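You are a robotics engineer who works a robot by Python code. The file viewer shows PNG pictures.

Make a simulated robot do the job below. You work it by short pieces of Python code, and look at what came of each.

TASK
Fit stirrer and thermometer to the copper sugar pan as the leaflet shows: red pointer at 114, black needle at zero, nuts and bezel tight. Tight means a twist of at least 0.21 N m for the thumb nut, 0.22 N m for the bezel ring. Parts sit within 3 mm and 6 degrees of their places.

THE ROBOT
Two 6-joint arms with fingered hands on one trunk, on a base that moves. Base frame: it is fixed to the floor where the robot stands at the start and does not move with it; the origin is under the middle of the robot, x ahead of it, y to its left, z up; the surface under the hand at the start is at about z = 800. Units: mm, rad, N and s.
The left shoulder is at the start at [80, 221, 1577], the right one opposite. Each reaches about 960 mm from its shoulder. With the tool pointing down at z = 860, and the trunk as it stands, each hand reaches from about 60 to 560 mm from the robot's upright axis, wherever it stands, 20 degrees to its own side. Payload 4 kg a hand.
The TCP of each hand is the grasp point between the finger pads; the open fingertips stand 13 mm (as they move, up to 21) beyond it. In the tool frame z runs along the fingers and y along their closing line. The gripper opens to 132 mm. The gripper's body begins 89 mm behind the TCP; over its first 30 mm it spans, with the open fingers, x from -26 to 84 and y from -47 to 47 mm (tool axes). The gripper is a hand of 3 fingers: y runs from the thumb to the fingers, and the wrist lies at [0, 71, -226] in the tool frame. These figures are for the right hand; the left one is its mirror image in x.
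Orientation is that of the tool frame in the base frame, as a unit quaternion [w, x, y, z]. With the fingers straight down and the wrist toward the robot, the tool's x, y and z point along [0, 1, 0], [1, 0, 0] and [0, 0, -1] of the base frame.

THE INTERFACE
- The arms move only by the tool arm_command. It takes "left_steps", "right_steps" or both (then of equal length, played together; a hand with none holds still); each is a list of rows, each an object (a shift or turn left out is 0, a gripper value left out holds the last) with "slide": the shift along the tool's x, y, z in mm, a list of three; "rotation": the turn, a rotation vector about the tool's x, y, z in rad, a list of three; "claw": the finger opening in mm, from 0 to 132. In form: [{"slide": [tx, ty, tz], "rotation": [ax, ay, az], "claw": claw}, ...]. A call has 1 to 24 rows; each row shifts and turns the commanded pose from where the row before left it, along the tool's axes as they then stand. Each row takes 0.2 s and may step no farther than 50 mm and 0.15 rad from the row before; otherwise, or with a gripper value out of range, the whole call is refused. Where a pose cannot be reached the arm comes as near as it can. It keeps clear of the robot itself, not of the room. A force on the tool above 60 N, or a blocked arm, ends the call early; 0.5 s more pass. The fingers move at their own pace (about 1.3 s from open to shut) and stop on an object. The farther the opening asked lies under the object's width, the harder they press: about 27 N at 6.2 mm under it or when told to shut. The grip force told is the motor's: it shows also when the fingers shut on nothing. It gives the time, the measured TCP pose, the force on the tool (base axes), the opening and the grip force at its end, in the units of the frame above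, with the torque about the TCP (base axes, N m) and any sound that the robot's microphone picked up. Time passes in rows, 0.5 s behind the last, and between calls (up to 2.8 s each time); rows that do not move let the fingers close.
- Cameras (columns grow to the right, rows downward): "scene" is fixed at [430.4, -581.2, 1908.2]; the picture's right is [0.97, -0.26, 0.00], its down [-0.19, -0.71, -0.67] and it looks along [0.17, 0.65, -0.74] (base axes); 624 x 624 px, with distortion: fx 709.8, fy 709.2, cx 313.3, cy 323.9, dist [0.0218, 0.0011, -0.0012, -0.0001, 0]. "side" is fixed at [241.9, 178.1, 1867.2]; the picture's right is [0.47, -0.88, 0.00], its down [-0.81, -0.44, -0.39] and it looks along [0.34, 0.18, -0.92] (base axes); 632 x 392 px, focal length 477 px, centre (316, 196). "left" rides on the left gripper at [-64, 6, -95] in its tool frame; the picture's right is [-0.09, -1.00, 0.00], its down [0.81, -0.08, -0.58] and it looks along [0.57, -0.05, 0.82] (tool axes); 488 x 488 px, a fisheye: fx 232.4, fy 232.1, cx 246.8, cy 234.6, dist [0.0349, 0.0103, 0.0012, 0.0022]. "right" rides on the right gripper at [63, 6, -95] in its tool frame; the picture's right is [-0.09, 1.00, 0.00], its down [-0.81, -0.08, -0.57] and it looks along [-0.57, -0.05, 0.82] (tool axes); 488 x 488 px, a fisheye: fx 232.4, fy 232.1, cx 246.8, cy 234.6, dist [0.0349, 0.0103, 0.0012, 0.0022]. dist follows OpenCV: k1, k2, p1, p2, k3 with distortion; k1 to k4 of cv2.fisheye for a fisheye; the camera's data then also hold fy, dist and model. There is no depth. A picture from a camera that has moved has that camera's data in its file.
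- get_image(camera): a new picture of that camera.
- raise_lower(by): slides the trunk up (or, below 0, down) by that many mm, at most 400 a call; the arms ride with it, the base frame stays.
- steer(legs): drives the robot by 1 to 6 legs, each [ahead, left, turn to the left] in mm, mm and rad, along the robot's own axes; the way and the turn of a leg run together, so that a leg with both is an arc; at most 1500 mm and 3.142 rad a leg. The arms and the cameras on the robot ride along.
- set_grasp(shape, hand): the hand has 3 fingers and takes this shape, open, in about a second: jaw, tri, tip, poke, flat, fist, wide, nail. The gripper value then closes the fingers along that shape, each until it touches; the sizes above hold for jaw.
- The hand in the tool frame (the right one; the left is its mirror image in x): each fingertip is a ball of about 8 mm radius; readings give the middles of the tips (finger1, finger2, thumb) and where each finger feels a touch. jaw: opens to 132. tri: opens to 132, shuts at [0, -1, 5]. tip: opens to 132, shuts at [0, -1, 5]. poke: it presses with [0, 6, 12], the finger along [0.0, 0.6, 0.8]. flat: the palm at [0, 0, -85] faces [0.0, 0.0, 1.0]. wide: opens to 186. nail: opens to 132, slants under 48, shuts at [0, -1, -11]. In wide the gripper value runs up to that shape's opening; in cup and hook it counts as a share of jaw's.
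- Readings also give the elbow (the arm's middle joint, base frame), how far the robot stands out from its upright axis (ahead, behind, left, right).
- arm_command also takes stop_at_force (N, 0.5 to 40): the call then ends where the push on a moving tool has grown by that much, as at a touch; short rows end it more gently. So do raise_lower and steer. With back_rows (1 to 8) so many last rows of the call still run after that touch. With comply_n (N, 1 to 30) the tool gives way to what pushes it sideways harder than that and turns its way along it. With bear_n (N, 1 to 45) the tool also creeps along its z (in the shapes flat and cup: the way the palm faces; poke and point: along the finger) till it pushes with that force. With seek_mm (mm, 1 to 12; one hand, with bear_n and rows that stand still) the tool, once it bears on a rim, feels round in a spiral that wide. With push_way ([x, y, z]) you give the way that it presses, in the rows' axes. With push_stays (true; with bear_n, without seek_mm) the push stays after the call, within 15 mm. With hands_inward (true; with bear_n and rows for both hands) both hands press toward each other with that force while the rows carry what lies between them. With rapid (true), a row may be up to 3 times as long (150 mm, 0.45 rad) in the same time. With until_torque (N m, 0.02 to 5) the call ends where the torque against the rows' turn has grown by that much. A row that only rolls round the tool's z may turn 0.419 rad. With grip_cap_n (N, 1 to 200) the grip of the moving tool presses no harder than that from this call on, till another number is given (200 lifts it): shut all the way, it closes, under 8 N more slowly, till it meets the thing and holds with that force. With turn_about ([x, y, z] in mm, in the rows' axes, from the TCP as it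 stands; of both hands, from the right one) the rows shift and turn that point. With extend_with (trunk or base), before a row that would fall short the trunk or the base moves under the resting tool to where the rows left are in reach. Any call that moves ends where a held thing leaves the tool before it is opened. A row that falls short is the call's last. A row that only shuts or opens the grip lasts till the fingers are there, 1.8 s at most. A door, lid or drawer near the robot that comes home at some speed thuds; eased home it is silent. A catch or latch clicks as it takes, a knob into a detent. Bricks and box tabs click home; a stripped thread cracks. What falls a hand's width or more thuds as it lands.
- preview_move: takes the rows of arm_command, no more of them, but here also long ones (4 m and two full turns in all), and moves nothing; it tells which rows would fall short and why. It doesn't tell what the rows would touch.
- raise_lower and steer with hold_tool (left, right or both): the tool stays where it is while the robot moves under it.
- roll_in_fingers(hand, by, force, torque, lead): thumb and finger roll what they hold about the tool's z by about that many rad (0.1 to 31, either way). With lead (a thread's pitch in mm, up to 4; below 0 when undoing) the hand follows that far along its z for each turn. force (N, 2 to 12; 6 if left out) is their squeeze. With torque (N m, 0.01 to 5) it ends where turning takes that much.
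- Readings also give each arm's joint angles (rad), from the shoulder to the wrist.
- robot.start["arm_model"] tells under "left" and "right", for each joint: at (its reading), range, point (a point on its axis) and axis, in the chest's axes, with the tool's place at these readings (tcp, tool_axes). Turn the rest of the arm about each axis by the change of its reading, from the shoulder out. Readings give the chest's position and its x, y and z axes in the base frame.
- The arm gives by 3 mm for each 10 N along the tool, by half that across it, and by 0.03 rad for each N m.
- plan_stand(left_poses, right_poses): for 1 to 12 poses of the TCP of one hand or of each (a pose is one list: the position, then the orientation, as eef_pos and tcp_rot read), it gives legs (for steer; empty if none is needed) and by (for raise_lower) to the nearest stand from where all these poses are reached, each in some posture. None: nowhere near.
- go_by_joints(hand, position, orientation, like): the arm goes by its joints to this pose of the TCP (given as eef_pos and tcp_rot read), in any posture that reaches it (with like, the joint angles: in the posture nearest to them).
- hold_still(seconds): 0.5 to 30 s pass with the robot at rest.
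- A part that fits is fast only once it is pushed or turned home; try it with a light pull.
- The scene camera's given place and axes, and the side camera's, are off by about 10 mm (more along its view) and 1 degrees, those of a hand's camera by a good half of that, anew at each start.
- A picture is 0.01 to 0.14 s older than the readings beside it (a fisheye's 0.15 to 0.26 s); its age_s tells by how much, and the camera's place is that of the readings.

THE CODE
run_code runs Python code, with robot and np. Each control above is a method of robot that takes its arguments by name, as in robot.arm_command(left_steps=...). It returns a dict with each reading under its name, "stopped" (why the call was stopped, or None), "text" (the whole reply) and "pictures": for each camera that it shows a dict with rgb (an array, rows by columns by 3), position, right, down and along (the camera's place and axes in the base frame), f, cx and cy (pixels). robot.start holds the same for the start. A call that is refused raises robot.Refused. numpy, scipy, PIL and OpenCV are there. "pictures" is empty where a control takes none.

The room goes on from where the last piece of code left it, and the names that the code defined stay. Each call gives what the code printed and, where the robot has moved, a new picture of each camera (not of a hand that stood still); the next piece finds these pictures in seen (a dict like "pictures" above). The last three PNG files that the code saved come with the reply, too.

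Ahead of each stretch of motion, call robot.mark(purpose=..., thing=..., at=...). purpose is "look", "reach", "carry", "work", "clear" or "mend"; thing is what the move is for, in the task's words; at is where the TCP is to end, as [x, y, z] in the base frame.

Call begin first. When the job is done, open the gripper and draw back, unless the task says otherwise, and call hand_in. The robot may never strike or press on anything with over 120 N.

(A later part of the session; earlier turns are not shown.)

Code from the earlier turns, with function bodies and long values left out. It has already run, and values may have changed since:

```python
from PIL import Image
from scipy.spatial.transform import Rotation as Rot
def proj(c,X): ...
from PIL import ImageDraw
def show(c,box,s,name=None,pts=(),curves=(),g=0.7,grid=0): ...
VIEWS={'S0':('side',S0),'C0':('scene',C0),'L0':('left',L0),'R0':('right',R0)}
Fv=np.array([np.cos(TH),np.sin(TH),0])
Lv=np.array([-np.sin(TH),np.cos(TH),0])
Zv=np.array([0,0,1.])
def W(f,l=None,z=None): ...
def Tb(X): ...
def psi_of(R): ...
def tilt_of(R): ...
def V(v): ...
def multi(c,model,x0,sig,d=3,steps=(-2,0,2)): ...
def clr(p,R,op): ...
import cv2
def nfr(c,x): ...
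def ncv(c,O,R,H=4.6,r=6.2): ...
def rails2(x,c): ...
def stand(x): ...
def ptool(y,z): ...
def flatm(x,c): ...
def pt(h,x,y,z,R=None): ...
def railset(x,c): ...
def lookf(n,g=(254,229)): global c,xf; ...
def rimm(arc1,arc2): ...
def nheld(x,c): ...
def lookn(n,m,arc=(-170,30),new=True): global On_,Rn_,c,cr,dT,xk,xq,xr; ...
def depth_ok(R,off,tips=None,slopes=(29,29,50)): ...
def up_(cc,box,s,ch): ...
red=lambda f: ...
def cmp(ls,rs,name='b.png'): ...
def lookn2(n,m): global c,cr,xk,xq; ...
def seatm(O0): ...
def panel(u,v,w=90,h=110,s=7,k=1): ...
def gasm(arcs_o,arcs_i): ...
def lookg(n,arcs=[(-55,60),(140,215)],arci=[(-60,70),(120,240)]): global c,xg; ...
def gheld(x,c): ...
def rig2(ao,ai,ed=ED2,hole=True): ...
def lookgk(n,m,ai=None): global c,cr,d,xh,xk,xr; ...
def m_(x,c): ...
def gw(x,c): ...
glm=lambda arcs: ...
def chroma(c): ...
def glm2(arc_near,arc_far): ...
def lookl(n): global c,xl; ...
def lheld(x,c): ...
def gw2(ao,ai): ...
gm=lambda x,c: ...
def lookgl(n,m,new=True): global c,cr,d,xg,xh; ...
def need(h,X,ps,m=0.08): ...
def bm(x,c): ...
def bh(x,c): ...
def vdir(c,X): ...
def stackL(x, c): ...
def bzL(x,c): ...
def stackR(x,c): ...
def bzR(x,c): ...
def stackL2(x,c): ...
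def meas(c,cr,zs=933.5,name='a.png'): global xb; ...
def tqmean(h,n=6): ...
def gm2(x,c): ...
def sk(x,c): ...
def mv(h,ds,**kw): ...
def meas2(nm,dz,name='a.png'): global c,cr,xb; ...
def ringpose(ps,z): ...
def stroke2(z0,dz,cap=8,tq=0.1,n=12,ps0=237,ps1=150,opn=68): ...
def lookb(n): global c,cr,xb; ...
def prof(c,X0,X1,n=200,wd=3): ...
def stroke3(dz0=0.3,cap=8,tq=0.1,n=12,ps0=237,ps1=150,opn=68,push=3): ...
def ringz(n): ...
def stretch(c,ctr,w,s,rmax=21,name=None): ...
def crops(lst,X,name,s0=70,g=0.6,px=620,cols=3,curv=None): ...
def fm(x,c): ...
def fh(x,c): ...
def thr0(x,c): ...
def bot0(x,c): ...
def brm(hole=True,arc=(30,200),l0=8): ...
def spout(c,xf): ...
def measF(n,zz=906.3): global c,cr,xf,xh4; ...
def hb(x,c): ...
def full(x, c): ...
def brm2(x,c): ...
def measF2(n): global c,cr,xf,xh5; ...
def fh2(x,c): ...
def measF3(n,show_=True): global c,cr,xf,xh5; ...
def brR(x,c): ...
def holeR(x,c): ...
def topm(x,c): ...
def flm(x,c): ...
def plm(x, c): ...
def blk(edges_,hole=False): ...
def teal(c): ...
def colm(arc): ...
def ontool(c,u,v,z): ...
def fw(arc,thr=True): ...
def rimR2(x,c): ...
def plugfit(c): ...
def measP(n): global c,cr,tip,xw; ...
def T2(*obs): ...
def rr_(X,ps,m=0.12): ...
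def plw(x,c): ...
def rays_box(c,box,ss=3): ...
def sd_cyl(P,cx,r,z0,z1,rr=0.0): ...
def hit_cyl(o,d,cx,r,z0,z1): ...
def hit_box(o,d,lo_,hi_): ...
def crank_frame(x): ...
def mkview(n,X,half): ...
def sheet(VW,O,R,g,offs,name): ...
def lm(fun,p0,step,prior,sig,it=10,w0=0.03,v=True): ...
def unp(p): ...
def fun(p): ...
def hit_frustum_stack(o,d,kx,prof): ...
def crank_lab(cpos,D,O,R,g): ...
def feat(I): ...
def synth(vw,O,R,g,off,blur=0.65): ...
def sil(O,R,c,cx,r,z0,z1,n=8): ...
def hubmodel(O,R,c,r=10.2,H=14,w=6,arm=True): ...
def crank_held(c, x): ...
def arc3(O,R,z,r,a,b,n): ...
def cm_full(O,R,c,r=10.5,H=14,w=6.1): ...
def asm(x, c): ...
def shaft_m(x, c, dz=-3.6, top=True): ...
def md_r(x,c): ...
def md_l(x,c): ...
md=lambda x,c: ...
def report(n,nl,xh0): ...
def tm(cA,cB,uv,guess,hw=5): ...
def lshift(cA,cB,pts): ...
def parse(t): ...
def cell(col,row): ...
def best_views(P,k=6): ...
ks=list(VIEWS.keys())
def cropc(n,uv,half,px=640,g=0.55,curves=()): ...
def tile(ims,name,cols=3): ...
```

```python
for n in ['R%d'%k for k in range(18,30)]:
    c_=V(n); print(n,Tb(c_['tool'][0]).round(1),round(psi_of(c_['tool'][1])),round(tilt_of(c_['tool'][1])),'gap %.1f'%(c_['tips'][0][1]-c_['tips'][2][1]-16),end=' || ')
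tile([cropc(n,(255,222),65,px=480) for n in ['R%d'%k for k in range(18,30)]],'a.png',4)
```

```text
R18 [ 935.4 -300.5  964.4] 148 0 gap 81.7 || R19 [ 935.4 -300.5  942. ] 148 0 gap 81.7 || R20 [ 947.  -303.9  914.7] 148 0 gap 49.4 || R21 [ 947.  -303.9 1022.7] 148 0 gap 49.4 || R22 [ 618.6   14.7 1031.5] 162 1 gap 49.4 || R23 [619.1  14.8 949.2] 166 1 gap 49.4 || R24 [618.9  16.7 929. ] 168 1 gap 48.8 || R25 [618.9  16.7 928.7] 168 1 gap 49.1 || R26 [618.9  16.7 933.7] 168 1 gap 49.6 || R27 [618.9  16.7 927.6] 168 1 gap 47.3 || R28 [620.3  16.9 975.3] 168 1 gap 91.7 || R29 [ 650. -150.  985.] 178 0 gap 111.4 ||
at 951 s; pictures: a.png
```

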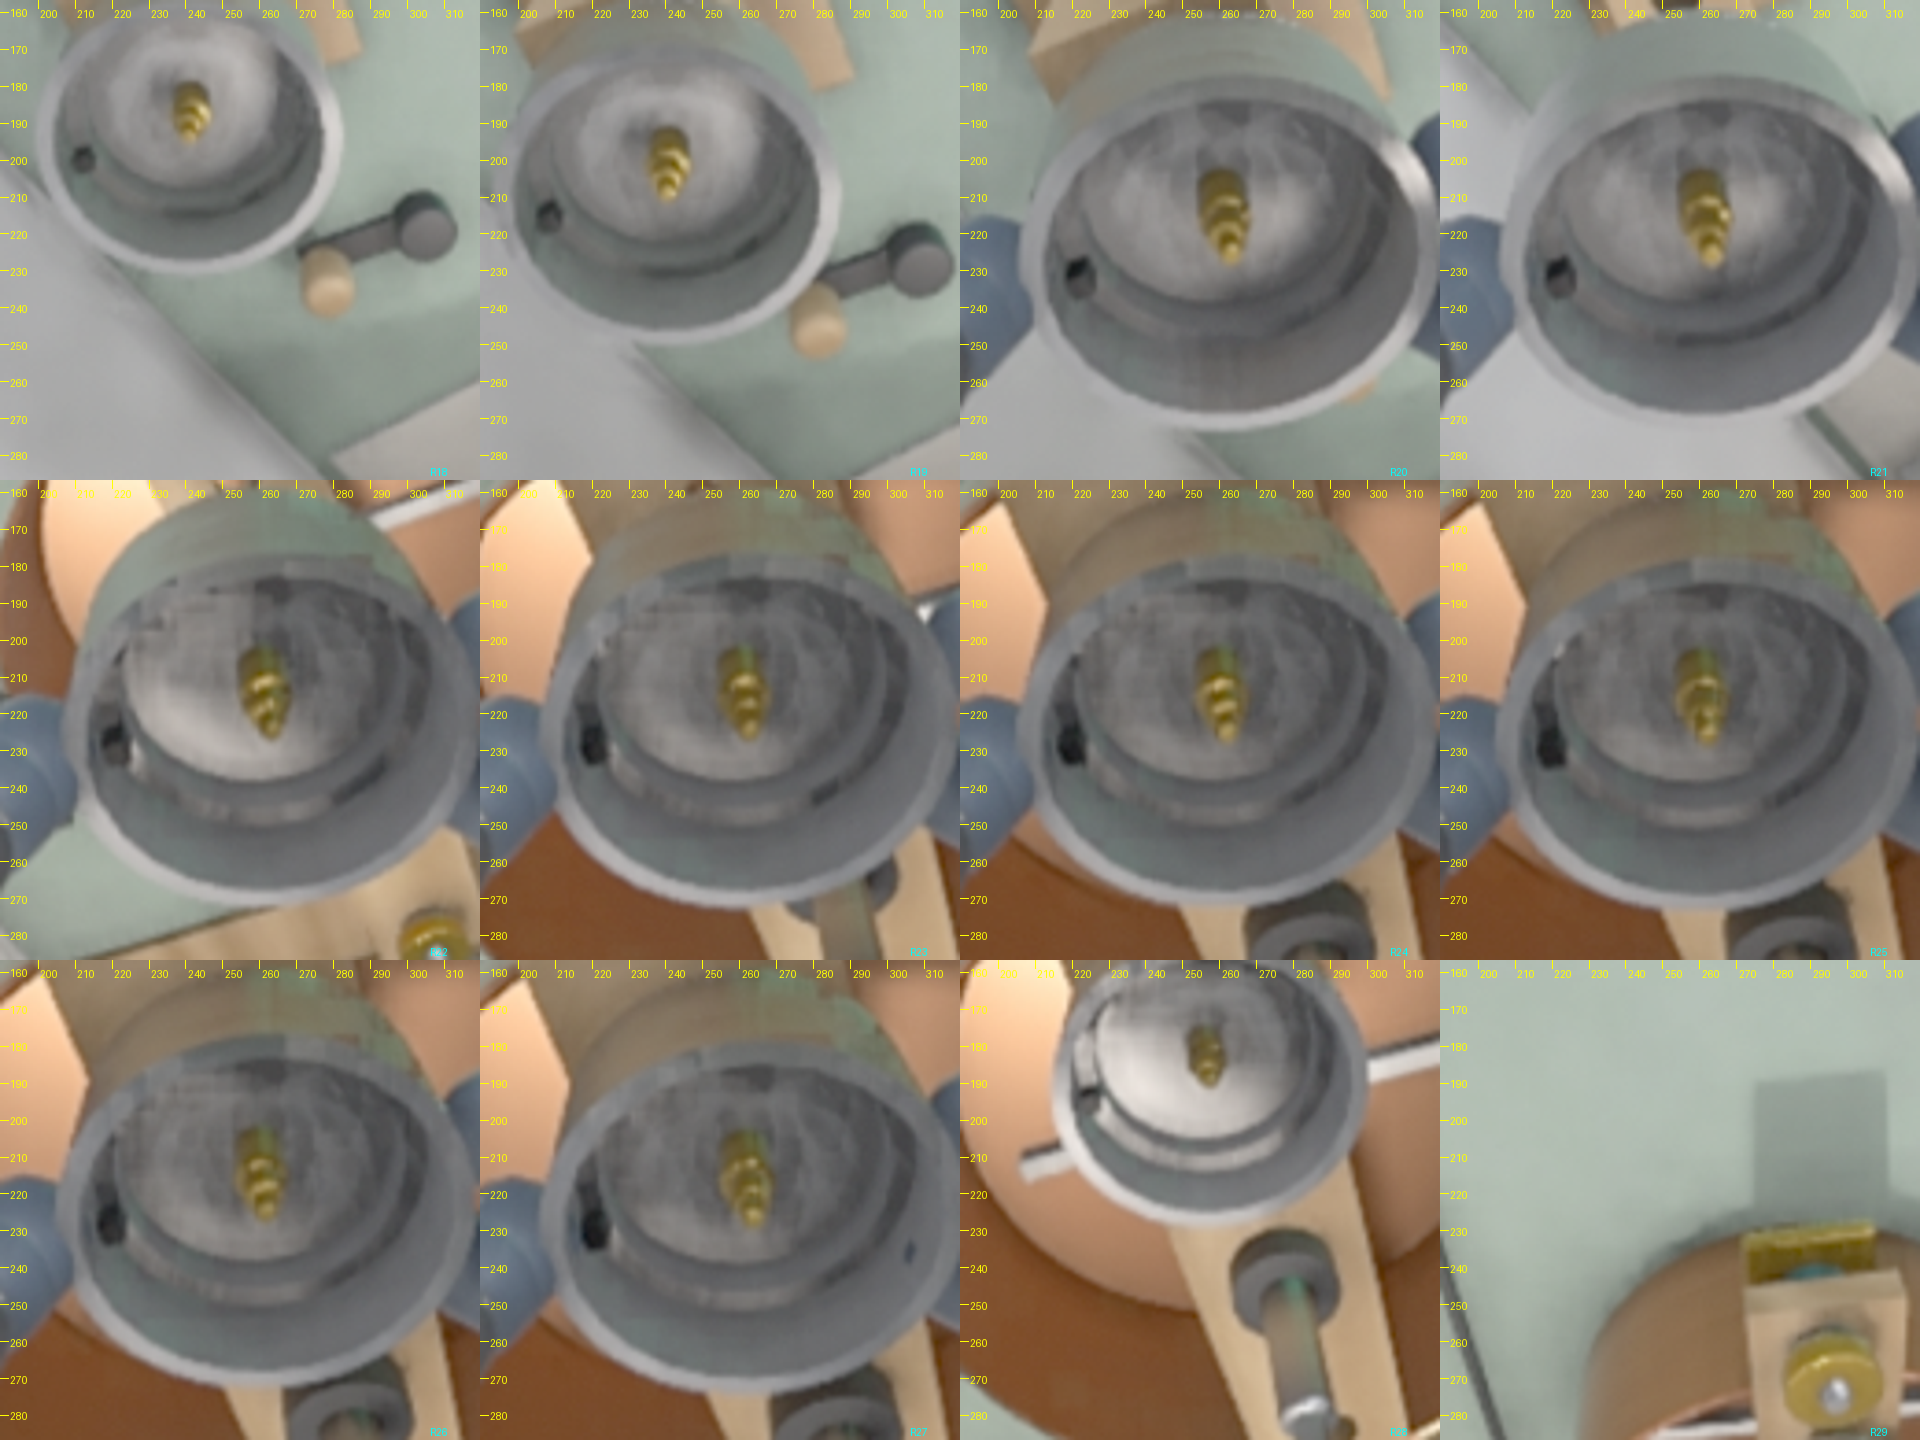

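```python
RTb=np.stack([Fv,Lv,Zv],1)
def rimframe(c,x):
    R=RTb@Rot.from_rotvec(np.radians([x[3],x[4],0])).as_matrix(); return W(x[:3]),R
def rimfit(n,x0,ro=27.0,ri=24.3,fitr=False):
    c=V(n)
    def md(x,c):
        O,R=rimframe(c,x); s,a,b=sil(O,R,c,0,27,0,1)
        return [arc3(O,R,0,x[5],a+120,a+240,30),arc3(O,R,0,x[6],a-75,a+75,40),arc3(O,R,0,x[6],a+110,a+250,35)]
    s,x,sd,cv=multi(c,md,list(x0)+[0,0,ro,ri],[2,2,2,.3,.3,.5 if fitr else .01,.5 if fitr else .01],d=3,steps=(-1.5,0,1.5)); return s,x,sd,cv
ims=[]
for n in ('R22','R24','R27'):
    c=V(n); P=Tb(c['tool'][0]+c['tool'][1]@np.array([0,1.5,-3.])); s,x,sd,cv=rimfit(n,P,fitr=True); print(n,round(s,2),x.round(2),sd.round(2))
    O,R=rimframe(c,x)
    ax=[proj(c,np.array([O+R[:,2]*z+R@np.array([0,0,0]) for z in range(-26,1,2)]))]
    ims.append(cropc(n,(261,214),18,px=640,curves=ax)); ims.append(cropc(n,(260,222),60,px=640,curves=cv[0]))
    print(np.c_[np.arange(-26,1,2),ax[0]].round(1).tolist())
tile(ims[0::2]+ims[1::2],'a.png')
```

```text
R22 0.69 [ 616.13   12.64 1036.37    0.12   -0.61   27.53   24.34] [0.19 0.68 1.   0.24 0.21 0.31 0.27]
[[-26.0, 260.1, 204.8], [-24.0, 260.4, 206.5], [-22.0, 260.6, 208.2], [-20.0, 260.9, 209.9], [-18.0, 261.1, 211.7], [-16.0, 261.4, 213.6], [-14.0, 261.7, 215.5], [-12.0, 262.0, 217.4], [-10.0, 262.3, 219.5], [-8.0, 262.6, 221.5], [-6.0, 262.9, 223.7], [-4.0, 263.2, 225.9], [-2.0, 263.5, 228.1], [0.0, 263.8, 230.5]]
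R24 0.72 [617.33  14.26 934.05   0.14  -0.1   27.61  24.24] [0.13 0.69 1.   0.24 0.21 0.31 0.27]
[[-26.0, 259.2, 205.2], [-24.0, 259.4, 206.9], [-22.0, 259.7, 208.6], [-20.0, 259.9, 210.4], [-18.0, 260.1, 212.2], [-16.0, 260.4, 214.0], [-14.0, 260.6, 215.9], [-12.0, 260.9, 217.9], [-10.0, 261.1, 219.9], [-8.0, 261.4, 221.9], [-6.0, 261.7, 224.1], [-4.0, 262.0, 226.3], [-2.0, 262.2, 228.5], [0.0, 262.5, 230.8]]
R27 0.77 [617.04  17.36 930.07  -0.21   0.    25.48  25.44] [0.12 0.72 1.03 0.23 0.2  0.28 0.28]
[[-26.0, 260.9, 207.2], [-24.0, 261.1, 208.9], [-22.0, 261.3, 210.6], [-20.0, 261.6, 212.3], [-18.0, 261.8, 214.1], [-16.0, 262.1, 216.0], [-14.0, 262.4, 217.9], [-12.0, 262.6, 219.8], [-10.0, 262.9, 221.8], [-8.0, 263.2, 223.9], [-6.0, 263.5, 226.0], [-4.0, 263.8, 228.1], [-2.0, 264.1, 230.4], [0.0, 264.4, 232.7]]
at 951 s; pictures: a.png
```

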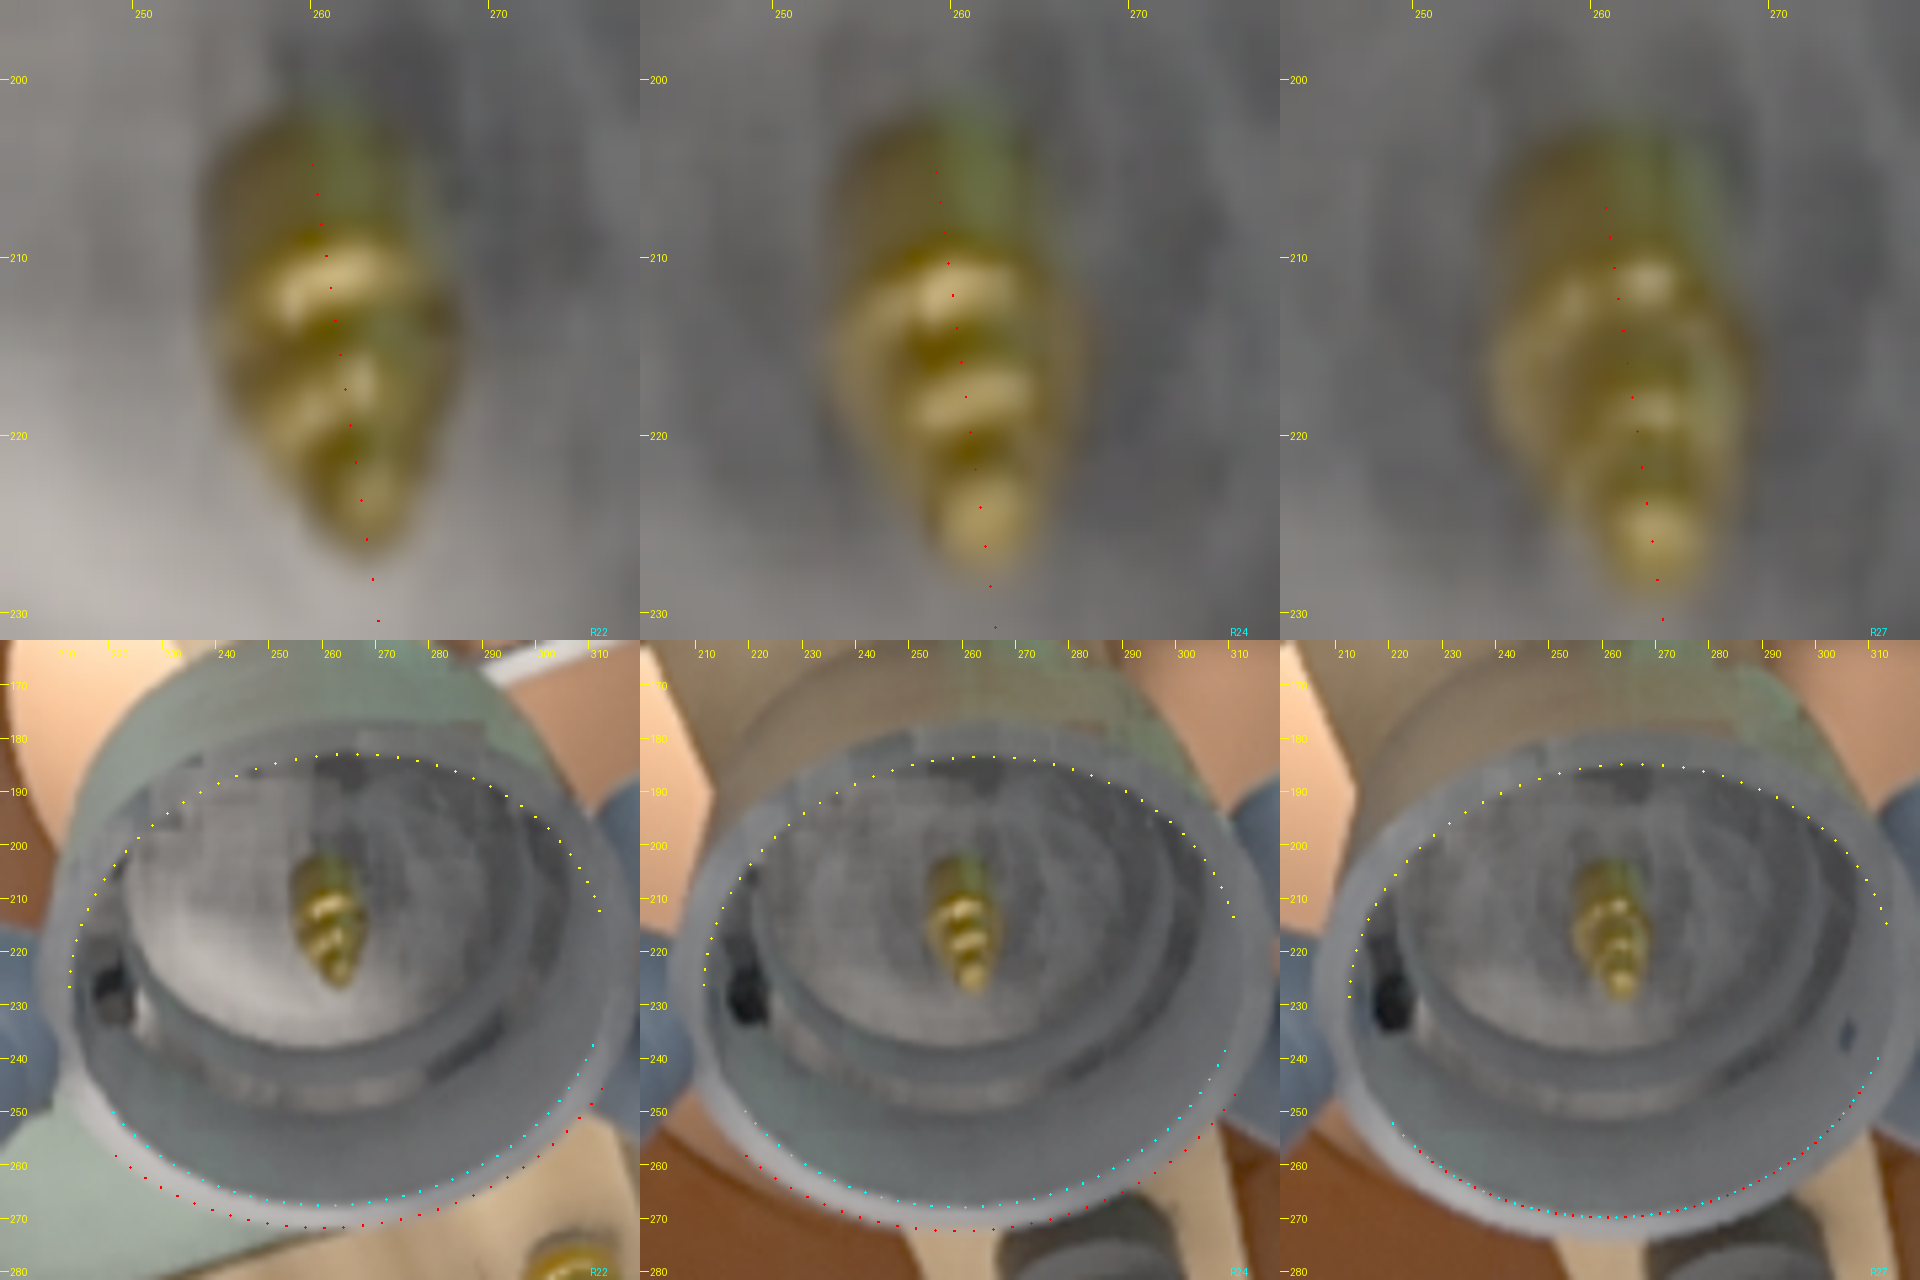

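```python
def rimfit2(n,x0,ri=24.5):
    c=V(n)
    def md(x,c):
        O,R=rimframe(c,x); s,a,b=sil(O,R,c,0,27,0,1)
        return [arc3(O,R,0,ri,a-80,a+80,40),arc3(O,R,0,ri,a+110,a+250,35)]
    s,x,sd,cv=multi(c,md,list(x0)+[0,0],[2,2,2,.3,.3],d=2,steps=(-1.5,0,1.5)); return s,x,sd,cv
ims=[];ims2=[];FR={}
for n in ('L77','L88','L118'):
    c=V(n); s,x,sd,cv=rimfit2(n,[617.3,15.5,931.5]); print(n,round(s,2),x.round(2),sd.round(2))
    O,R=rimframe(c,x); FR[n]=(O,R)
    ax=[proj(c,np.array([O+R[:,2]*z for z in range(-20,1,2)]))]
    u,v=ax[0][5]
    ims.append(cropc(n,(round(u),round(v)),18,px=640,curves=ax)); ims2.append(cropc(n,(round(u),round(v)),50,px=640,curves=cv[0]))
    print(np.c_[np.arange(-20,1,2),ax[0]].round(1).tolist())
tile(ims+ims2,'a.png')
```

```text
L77 0.63 [620.11  12.39 933.51   0.16   0.2 ] [0.25 0.09 0.42 0.27 0.27]
[[-20.0, 262.0, 213.9], [-18.0, 262.1, 215.2], [-16.0, 262.3, 216.5], [-14.0, 262.4, 217.9], [-12.0, 262.6, 219.3], [-10.0, 262.8, 220.8], [-8.0, 262.9, 222.3], [-6.0, 263.1, 223.8], [-4.0, 263.3, 225.3], [-2.0, 263.5, 226.9], [0.0, 263.7, 228.5]]
L88 0.42 [619.82  13.58 937.36   0.21   0.04] [0.14 0.13 0.36 0.28 0.28]
[[-20.0, 271.2, 189.0], [-18.0, 271.5, 190.3], [-16.0, 271.8, 191.5], [-14.0, 272.1, 192.8], [-12.0, 272.4, 194.1], [-10.0, 272.7, 195.5], [-8.0, 273.1, 196.9], [-6.0, 273.4, 198.3], [-4.0, 273.7, 199.8], [-2.0, 274.1, 201.3], [0.0, 274.4, 202.8]]
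L118 0.48 [617.41  14.69 933.9    0.14  -0.02] [0.13 0.11 0.34 0.28 0.28]
[[-20.0, 271.8, 186.3], [-18.0, 272.1, 187.6], [-16.0, 272.4, 188.8], [-14.0, 272.7, 190.1], [-12.0, 273.0, 191.5], [-10.0, 273.4, 192.8], [-8.0, 273.7, 194.2], [-6.0, 274.1, 195.6], [-4.0, 274.4, 197.1], [-2.0, 274.8, 198.6], [0.0, 275.2, 200.2]]
at 951 s; pictures: a.png
```

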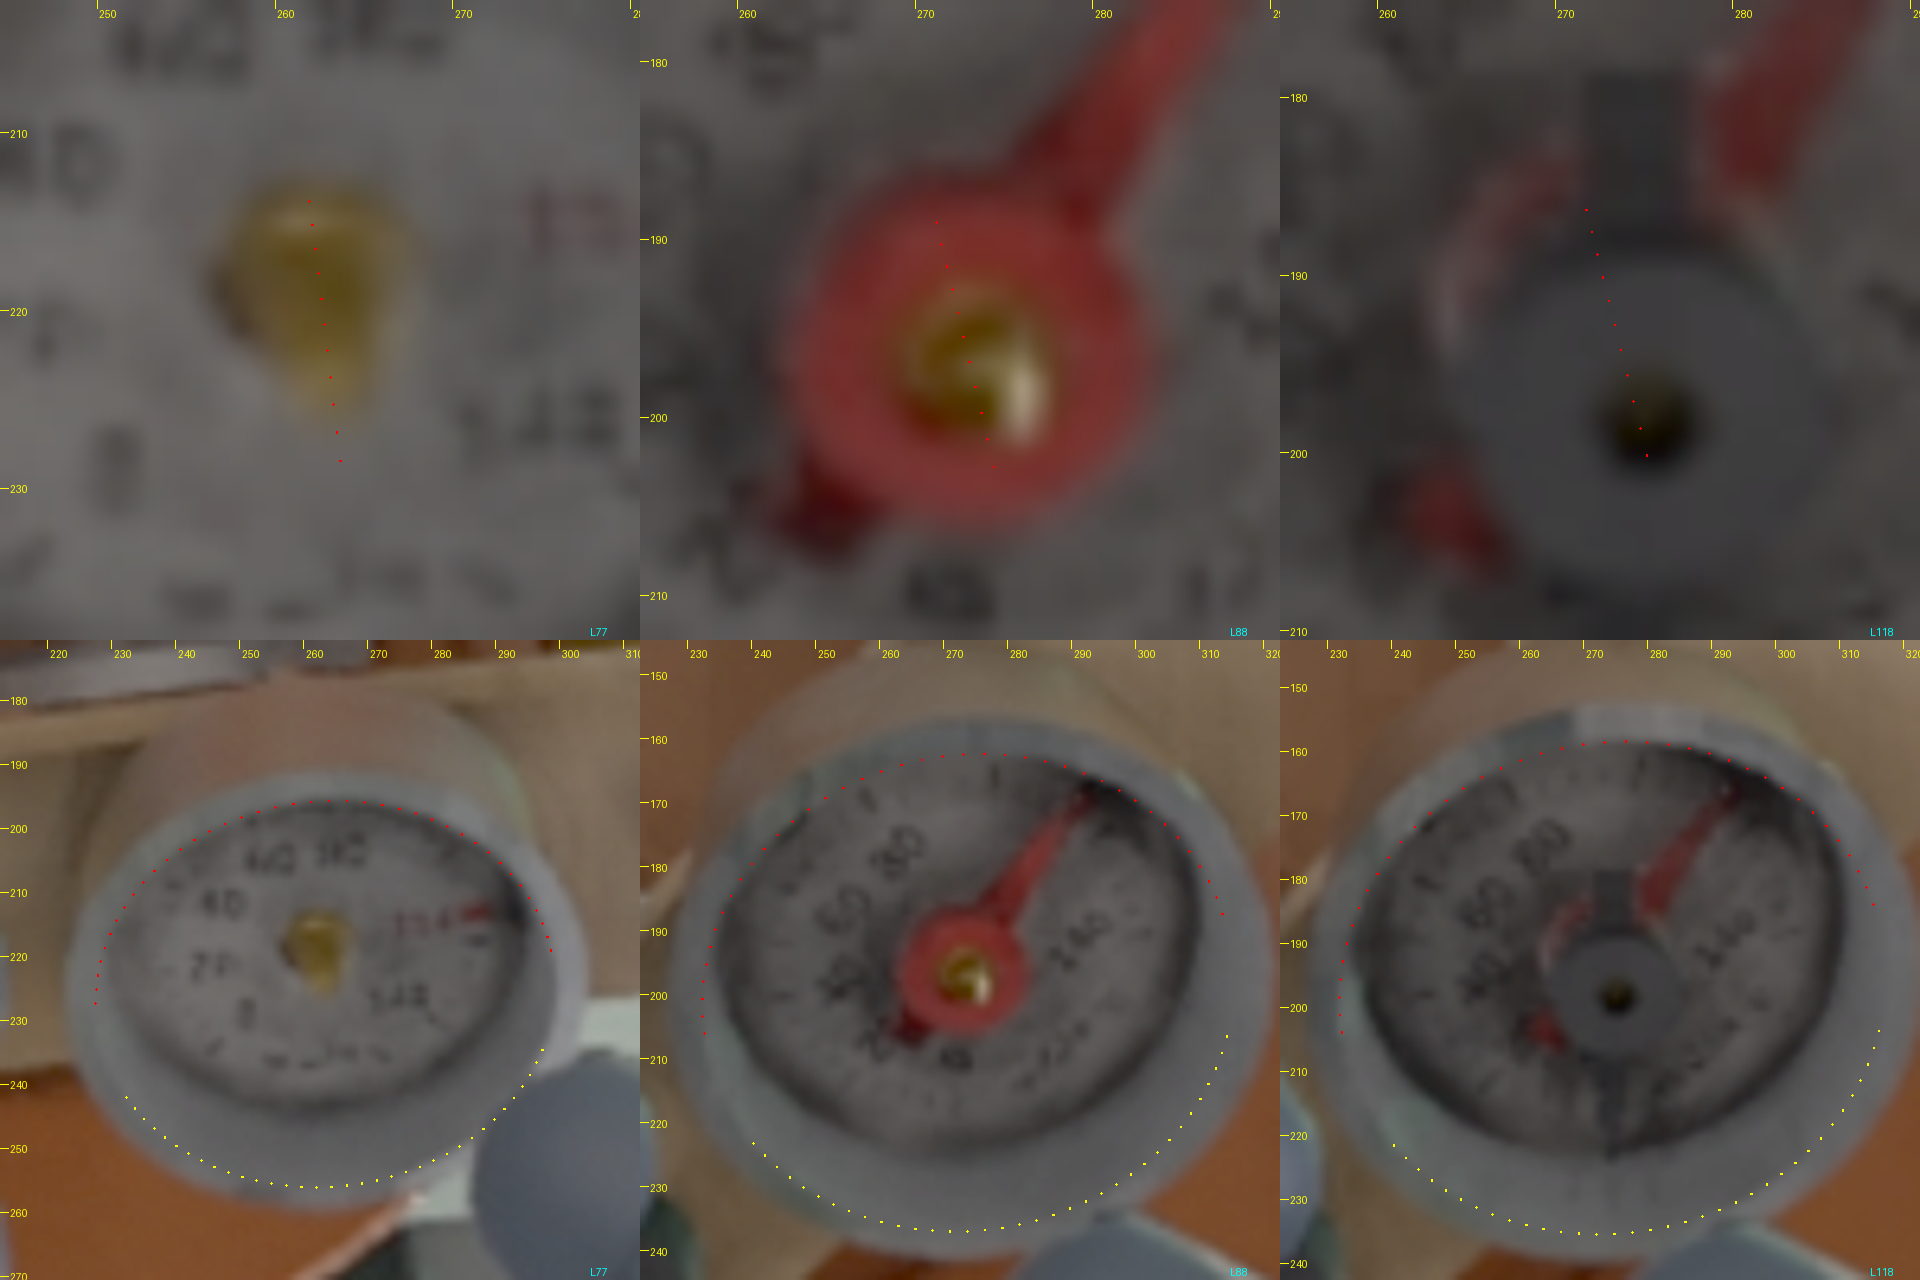

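```python
def enh(n,box,s,lo=None,hi=None,g=0.6,curves=(),ch=None):
    c_=V(n); x0,y0,x1,y1=box; A=c_['f32'][y0:y1,x0:x1].astype(np.float32)
    if ch is not None: A=np.repeat(ch(A)[...,None],3,2).astype(np.float32)
    lo=np.percentile(A,0.5) if lo is None else lo; hi=np.percentile(A,99) if hi is None else hi
    B=cv2.resize(A,None,fx=s,fy=s,interpolation=cv2.INTER_CUBIC); B=np.clip((B-lo)/(hi-lo),0,1)**g
    im=Image.fromarray((B*255).astype(np.uint8)); d=ImageDraw.Draw(im); cols=['red','yellow','cyan','magenta','lime','orange']
    for i,cv_ in enumerate(curves):
        for p_ in cv_:
            x,y=(p_[0]-x0+.5)*s-.5,(p_[1]-y0+.5)*s-.5; d.ellipse([x-1,y-1,x+1,y+1],fill=cols[i%6])
    for x in range((x0//5+1)*5,x1,5): X=(x-x0+.5)*s; d.line([X,0,X,8],fill='yellow'); d.text((X+2,8),str(x),fill='yellow')
    for y in range((y0//5+1)*5,y1,5): Y=(y-y0+.5)*s; d.line([0,Y,8,Y],fill='yellow'); d.text((10,Y-5),str(y),fill='yellow')
    d.text((im.width-45,im.height-14),n,fill='cyan'); return im
tile([enh(n,(234,198,279,248),14,0,50) for n in ('L110','L111','L113','L115','L116','L117')],'a.png')
tile([enh('L95',(215,198,255,248),14),enh('L99',(233,196,273,246),14),enh('L105',(233,197,273,247),14),enh('L78',(228,180,268,230),14),enh('L79',(228,198,268,248),14),enh('L86',(236,198,276,248),14)],'b.png')
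```

```text
at 951 s; pictures: a.png, b.png
```

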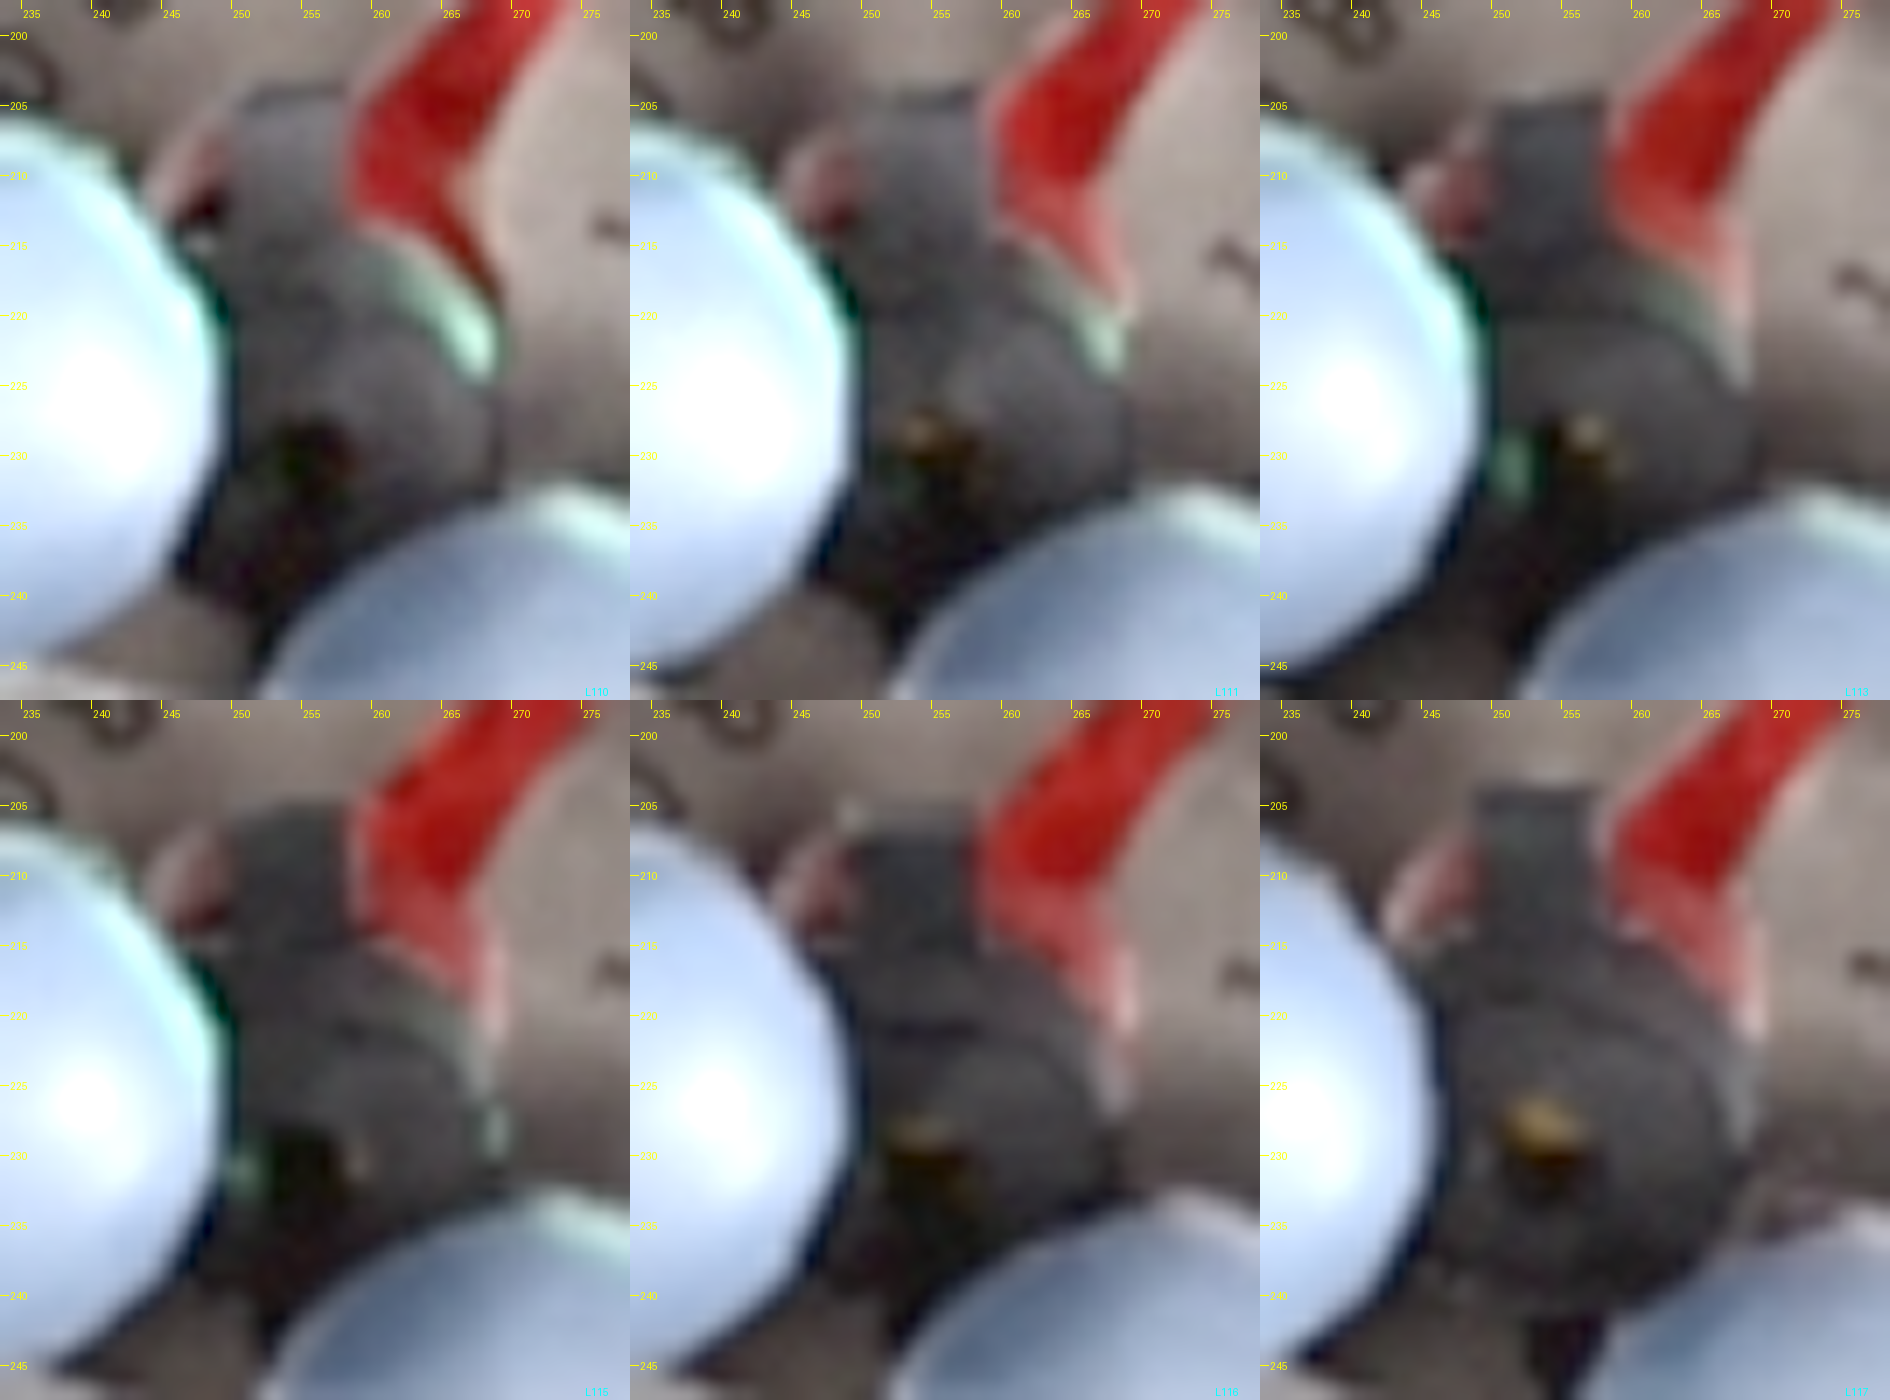

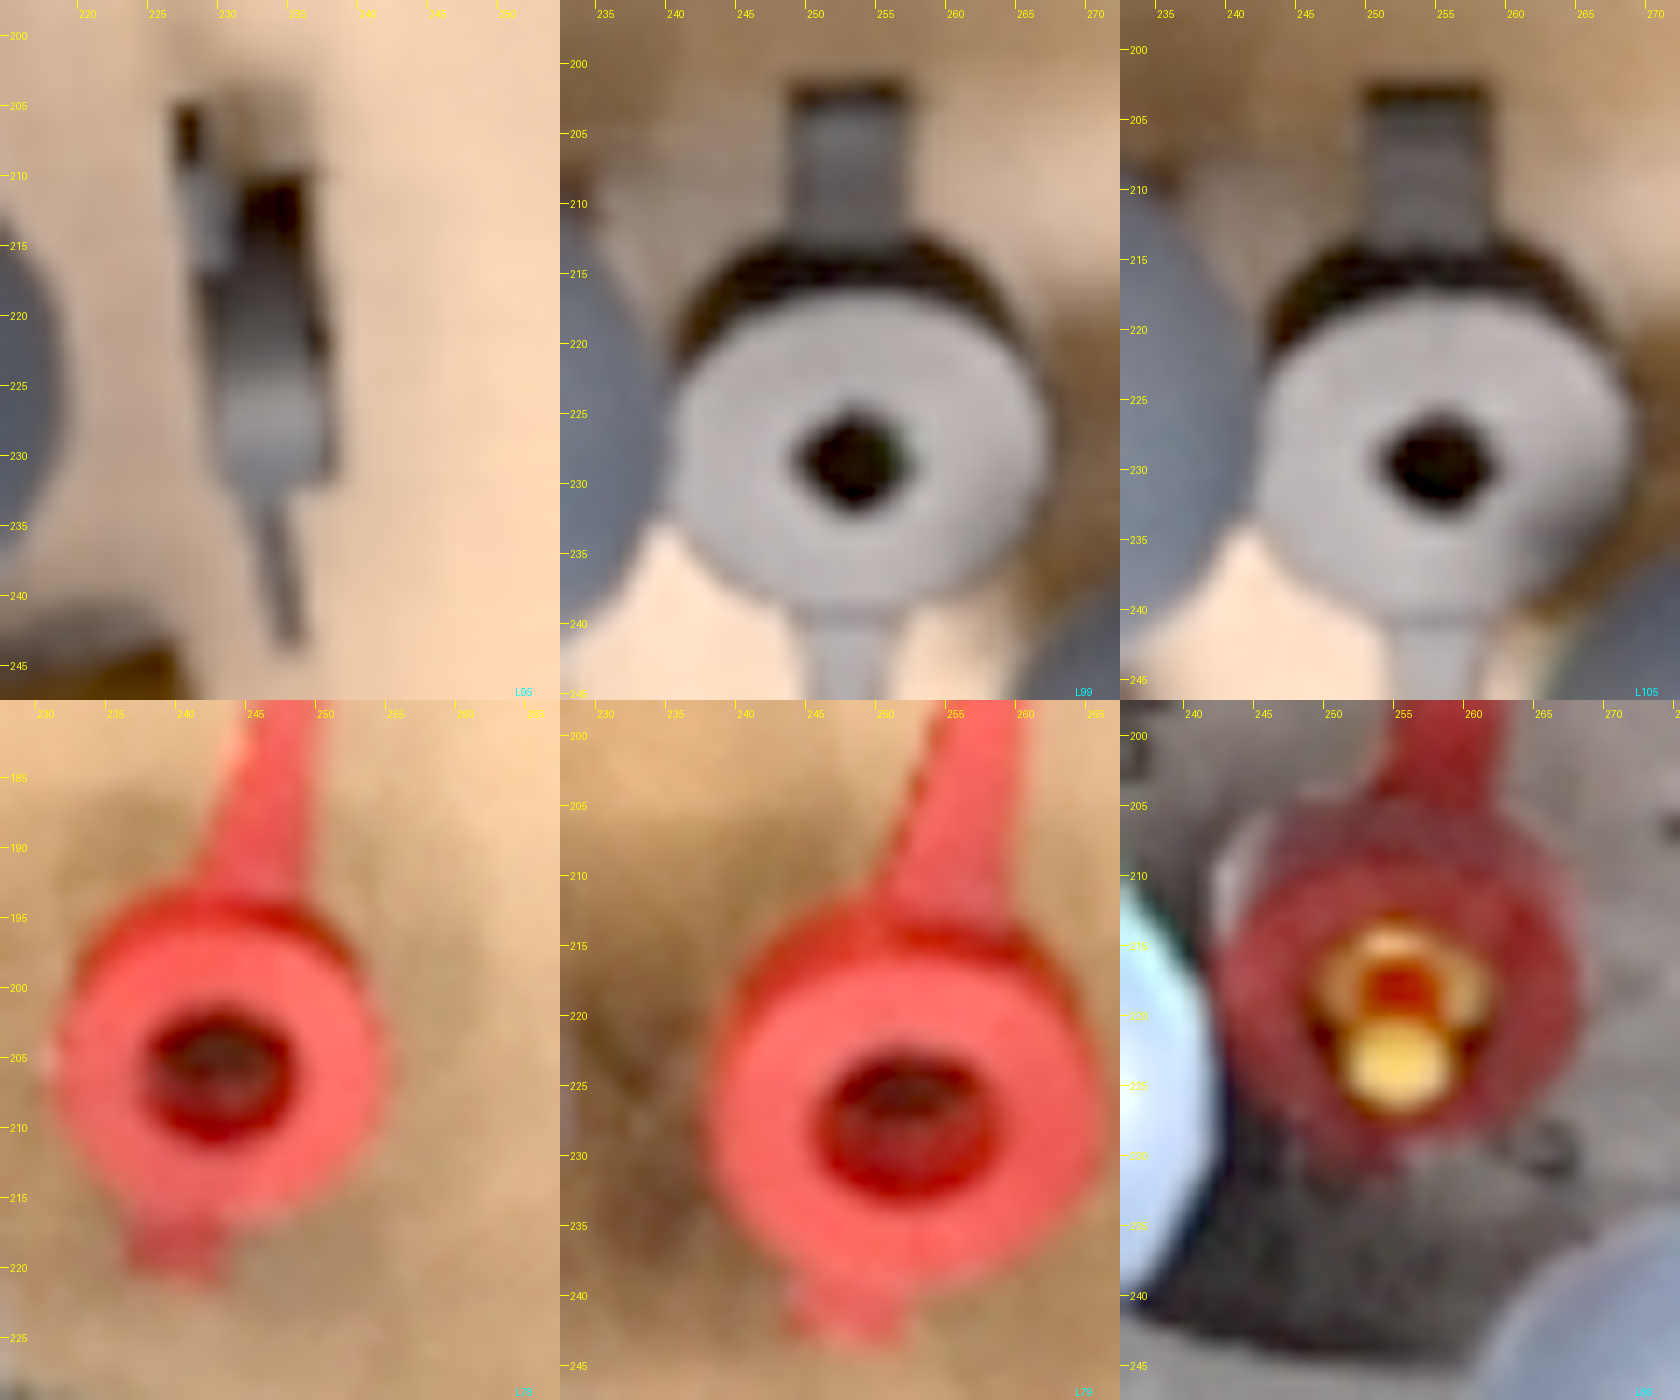

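```python
def rimfit3(n,x0,ri=24.3,ro=27.55,arcs=((-60,60,0),(120,240,1)),d=2.5,tilt=.3):
    c=V(n)
    def md(x,c):
        O,R=rimframe(c,x); s,a,b=sil(O,R,c,0,27,0,1)
        return [arc3(O,R,0,(ri,ro)[k],a+a0,a+a1,max(6,int((a1-a0)/4))) for a0,a1,k in arcs]
    s,x,sd,cv=multi(c,md,list(x0)+[0,0],[2,2,2,tilt,tilt],d=d,steps=(-1.5,0,1.5)); return s,x,sd,cv
ims=[]
for n,arcs in (('L86',((-50,70,0),(-50,70,1),(150,200,1))),('L117',((-50,70,0),(-50,70,1),(100,115,1))),('L116',((-50,70,0),(-50,70,1),(100,115,1))),('L77',((-70,70,0),(-70,70,1),(100,260,1))),('L88',((-70,70,0),(-70,70,1),(100,260,1))),('L118',((-70,70,0),(-70,70,1),(100,260,1)))):
    c=V(n); s,x,sd,cv=rimfit3(n,[617.5,15,933.5],arcs=arcs); print(n,round(s,2),x.round(2),sd.round(2))
    O,R=rimframe(c,x); FR[n]=(O,R); u,v=proj(c,O[None])[0]; hf=32*232/np.linalg.norm(O-c['position'])*1.1
    ims.append(cropc(n,(round(u),round(v)),round(hf),px=640,curves=cv[0],g=0.5))
tile(ims,'a.png')
```

```text
L86 0.67 [616.75  12.82 933.75   0.25   0.25] [0.07 0.17 0.25 0.23 0.26]
L117 0.72 [617.81  14.63 933.27  -0.05  -0.02] [0.09 0.19 0.4  0.28 0.29]
L116 0.7 [617.1   15.2  932.62  -0.06  -0.01] [0.09 0.19 0.42 0.28 0.29]
L77 0.68 [621.37  12.37 935.65   0.12   0.18] [0.19 0.07 0.33 0.25 0.25]
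L88 0.58 [620.35  12.95 939.28  -0.18   0.05] [0.1  0.08 0.26 0.25 0.26]
L118 0.65 [617.75  14.16 935.31   0.03   0.2 ] [0.09 0.07 0.24 0.24 0.26]
at 951 s; pictures: a.png
```

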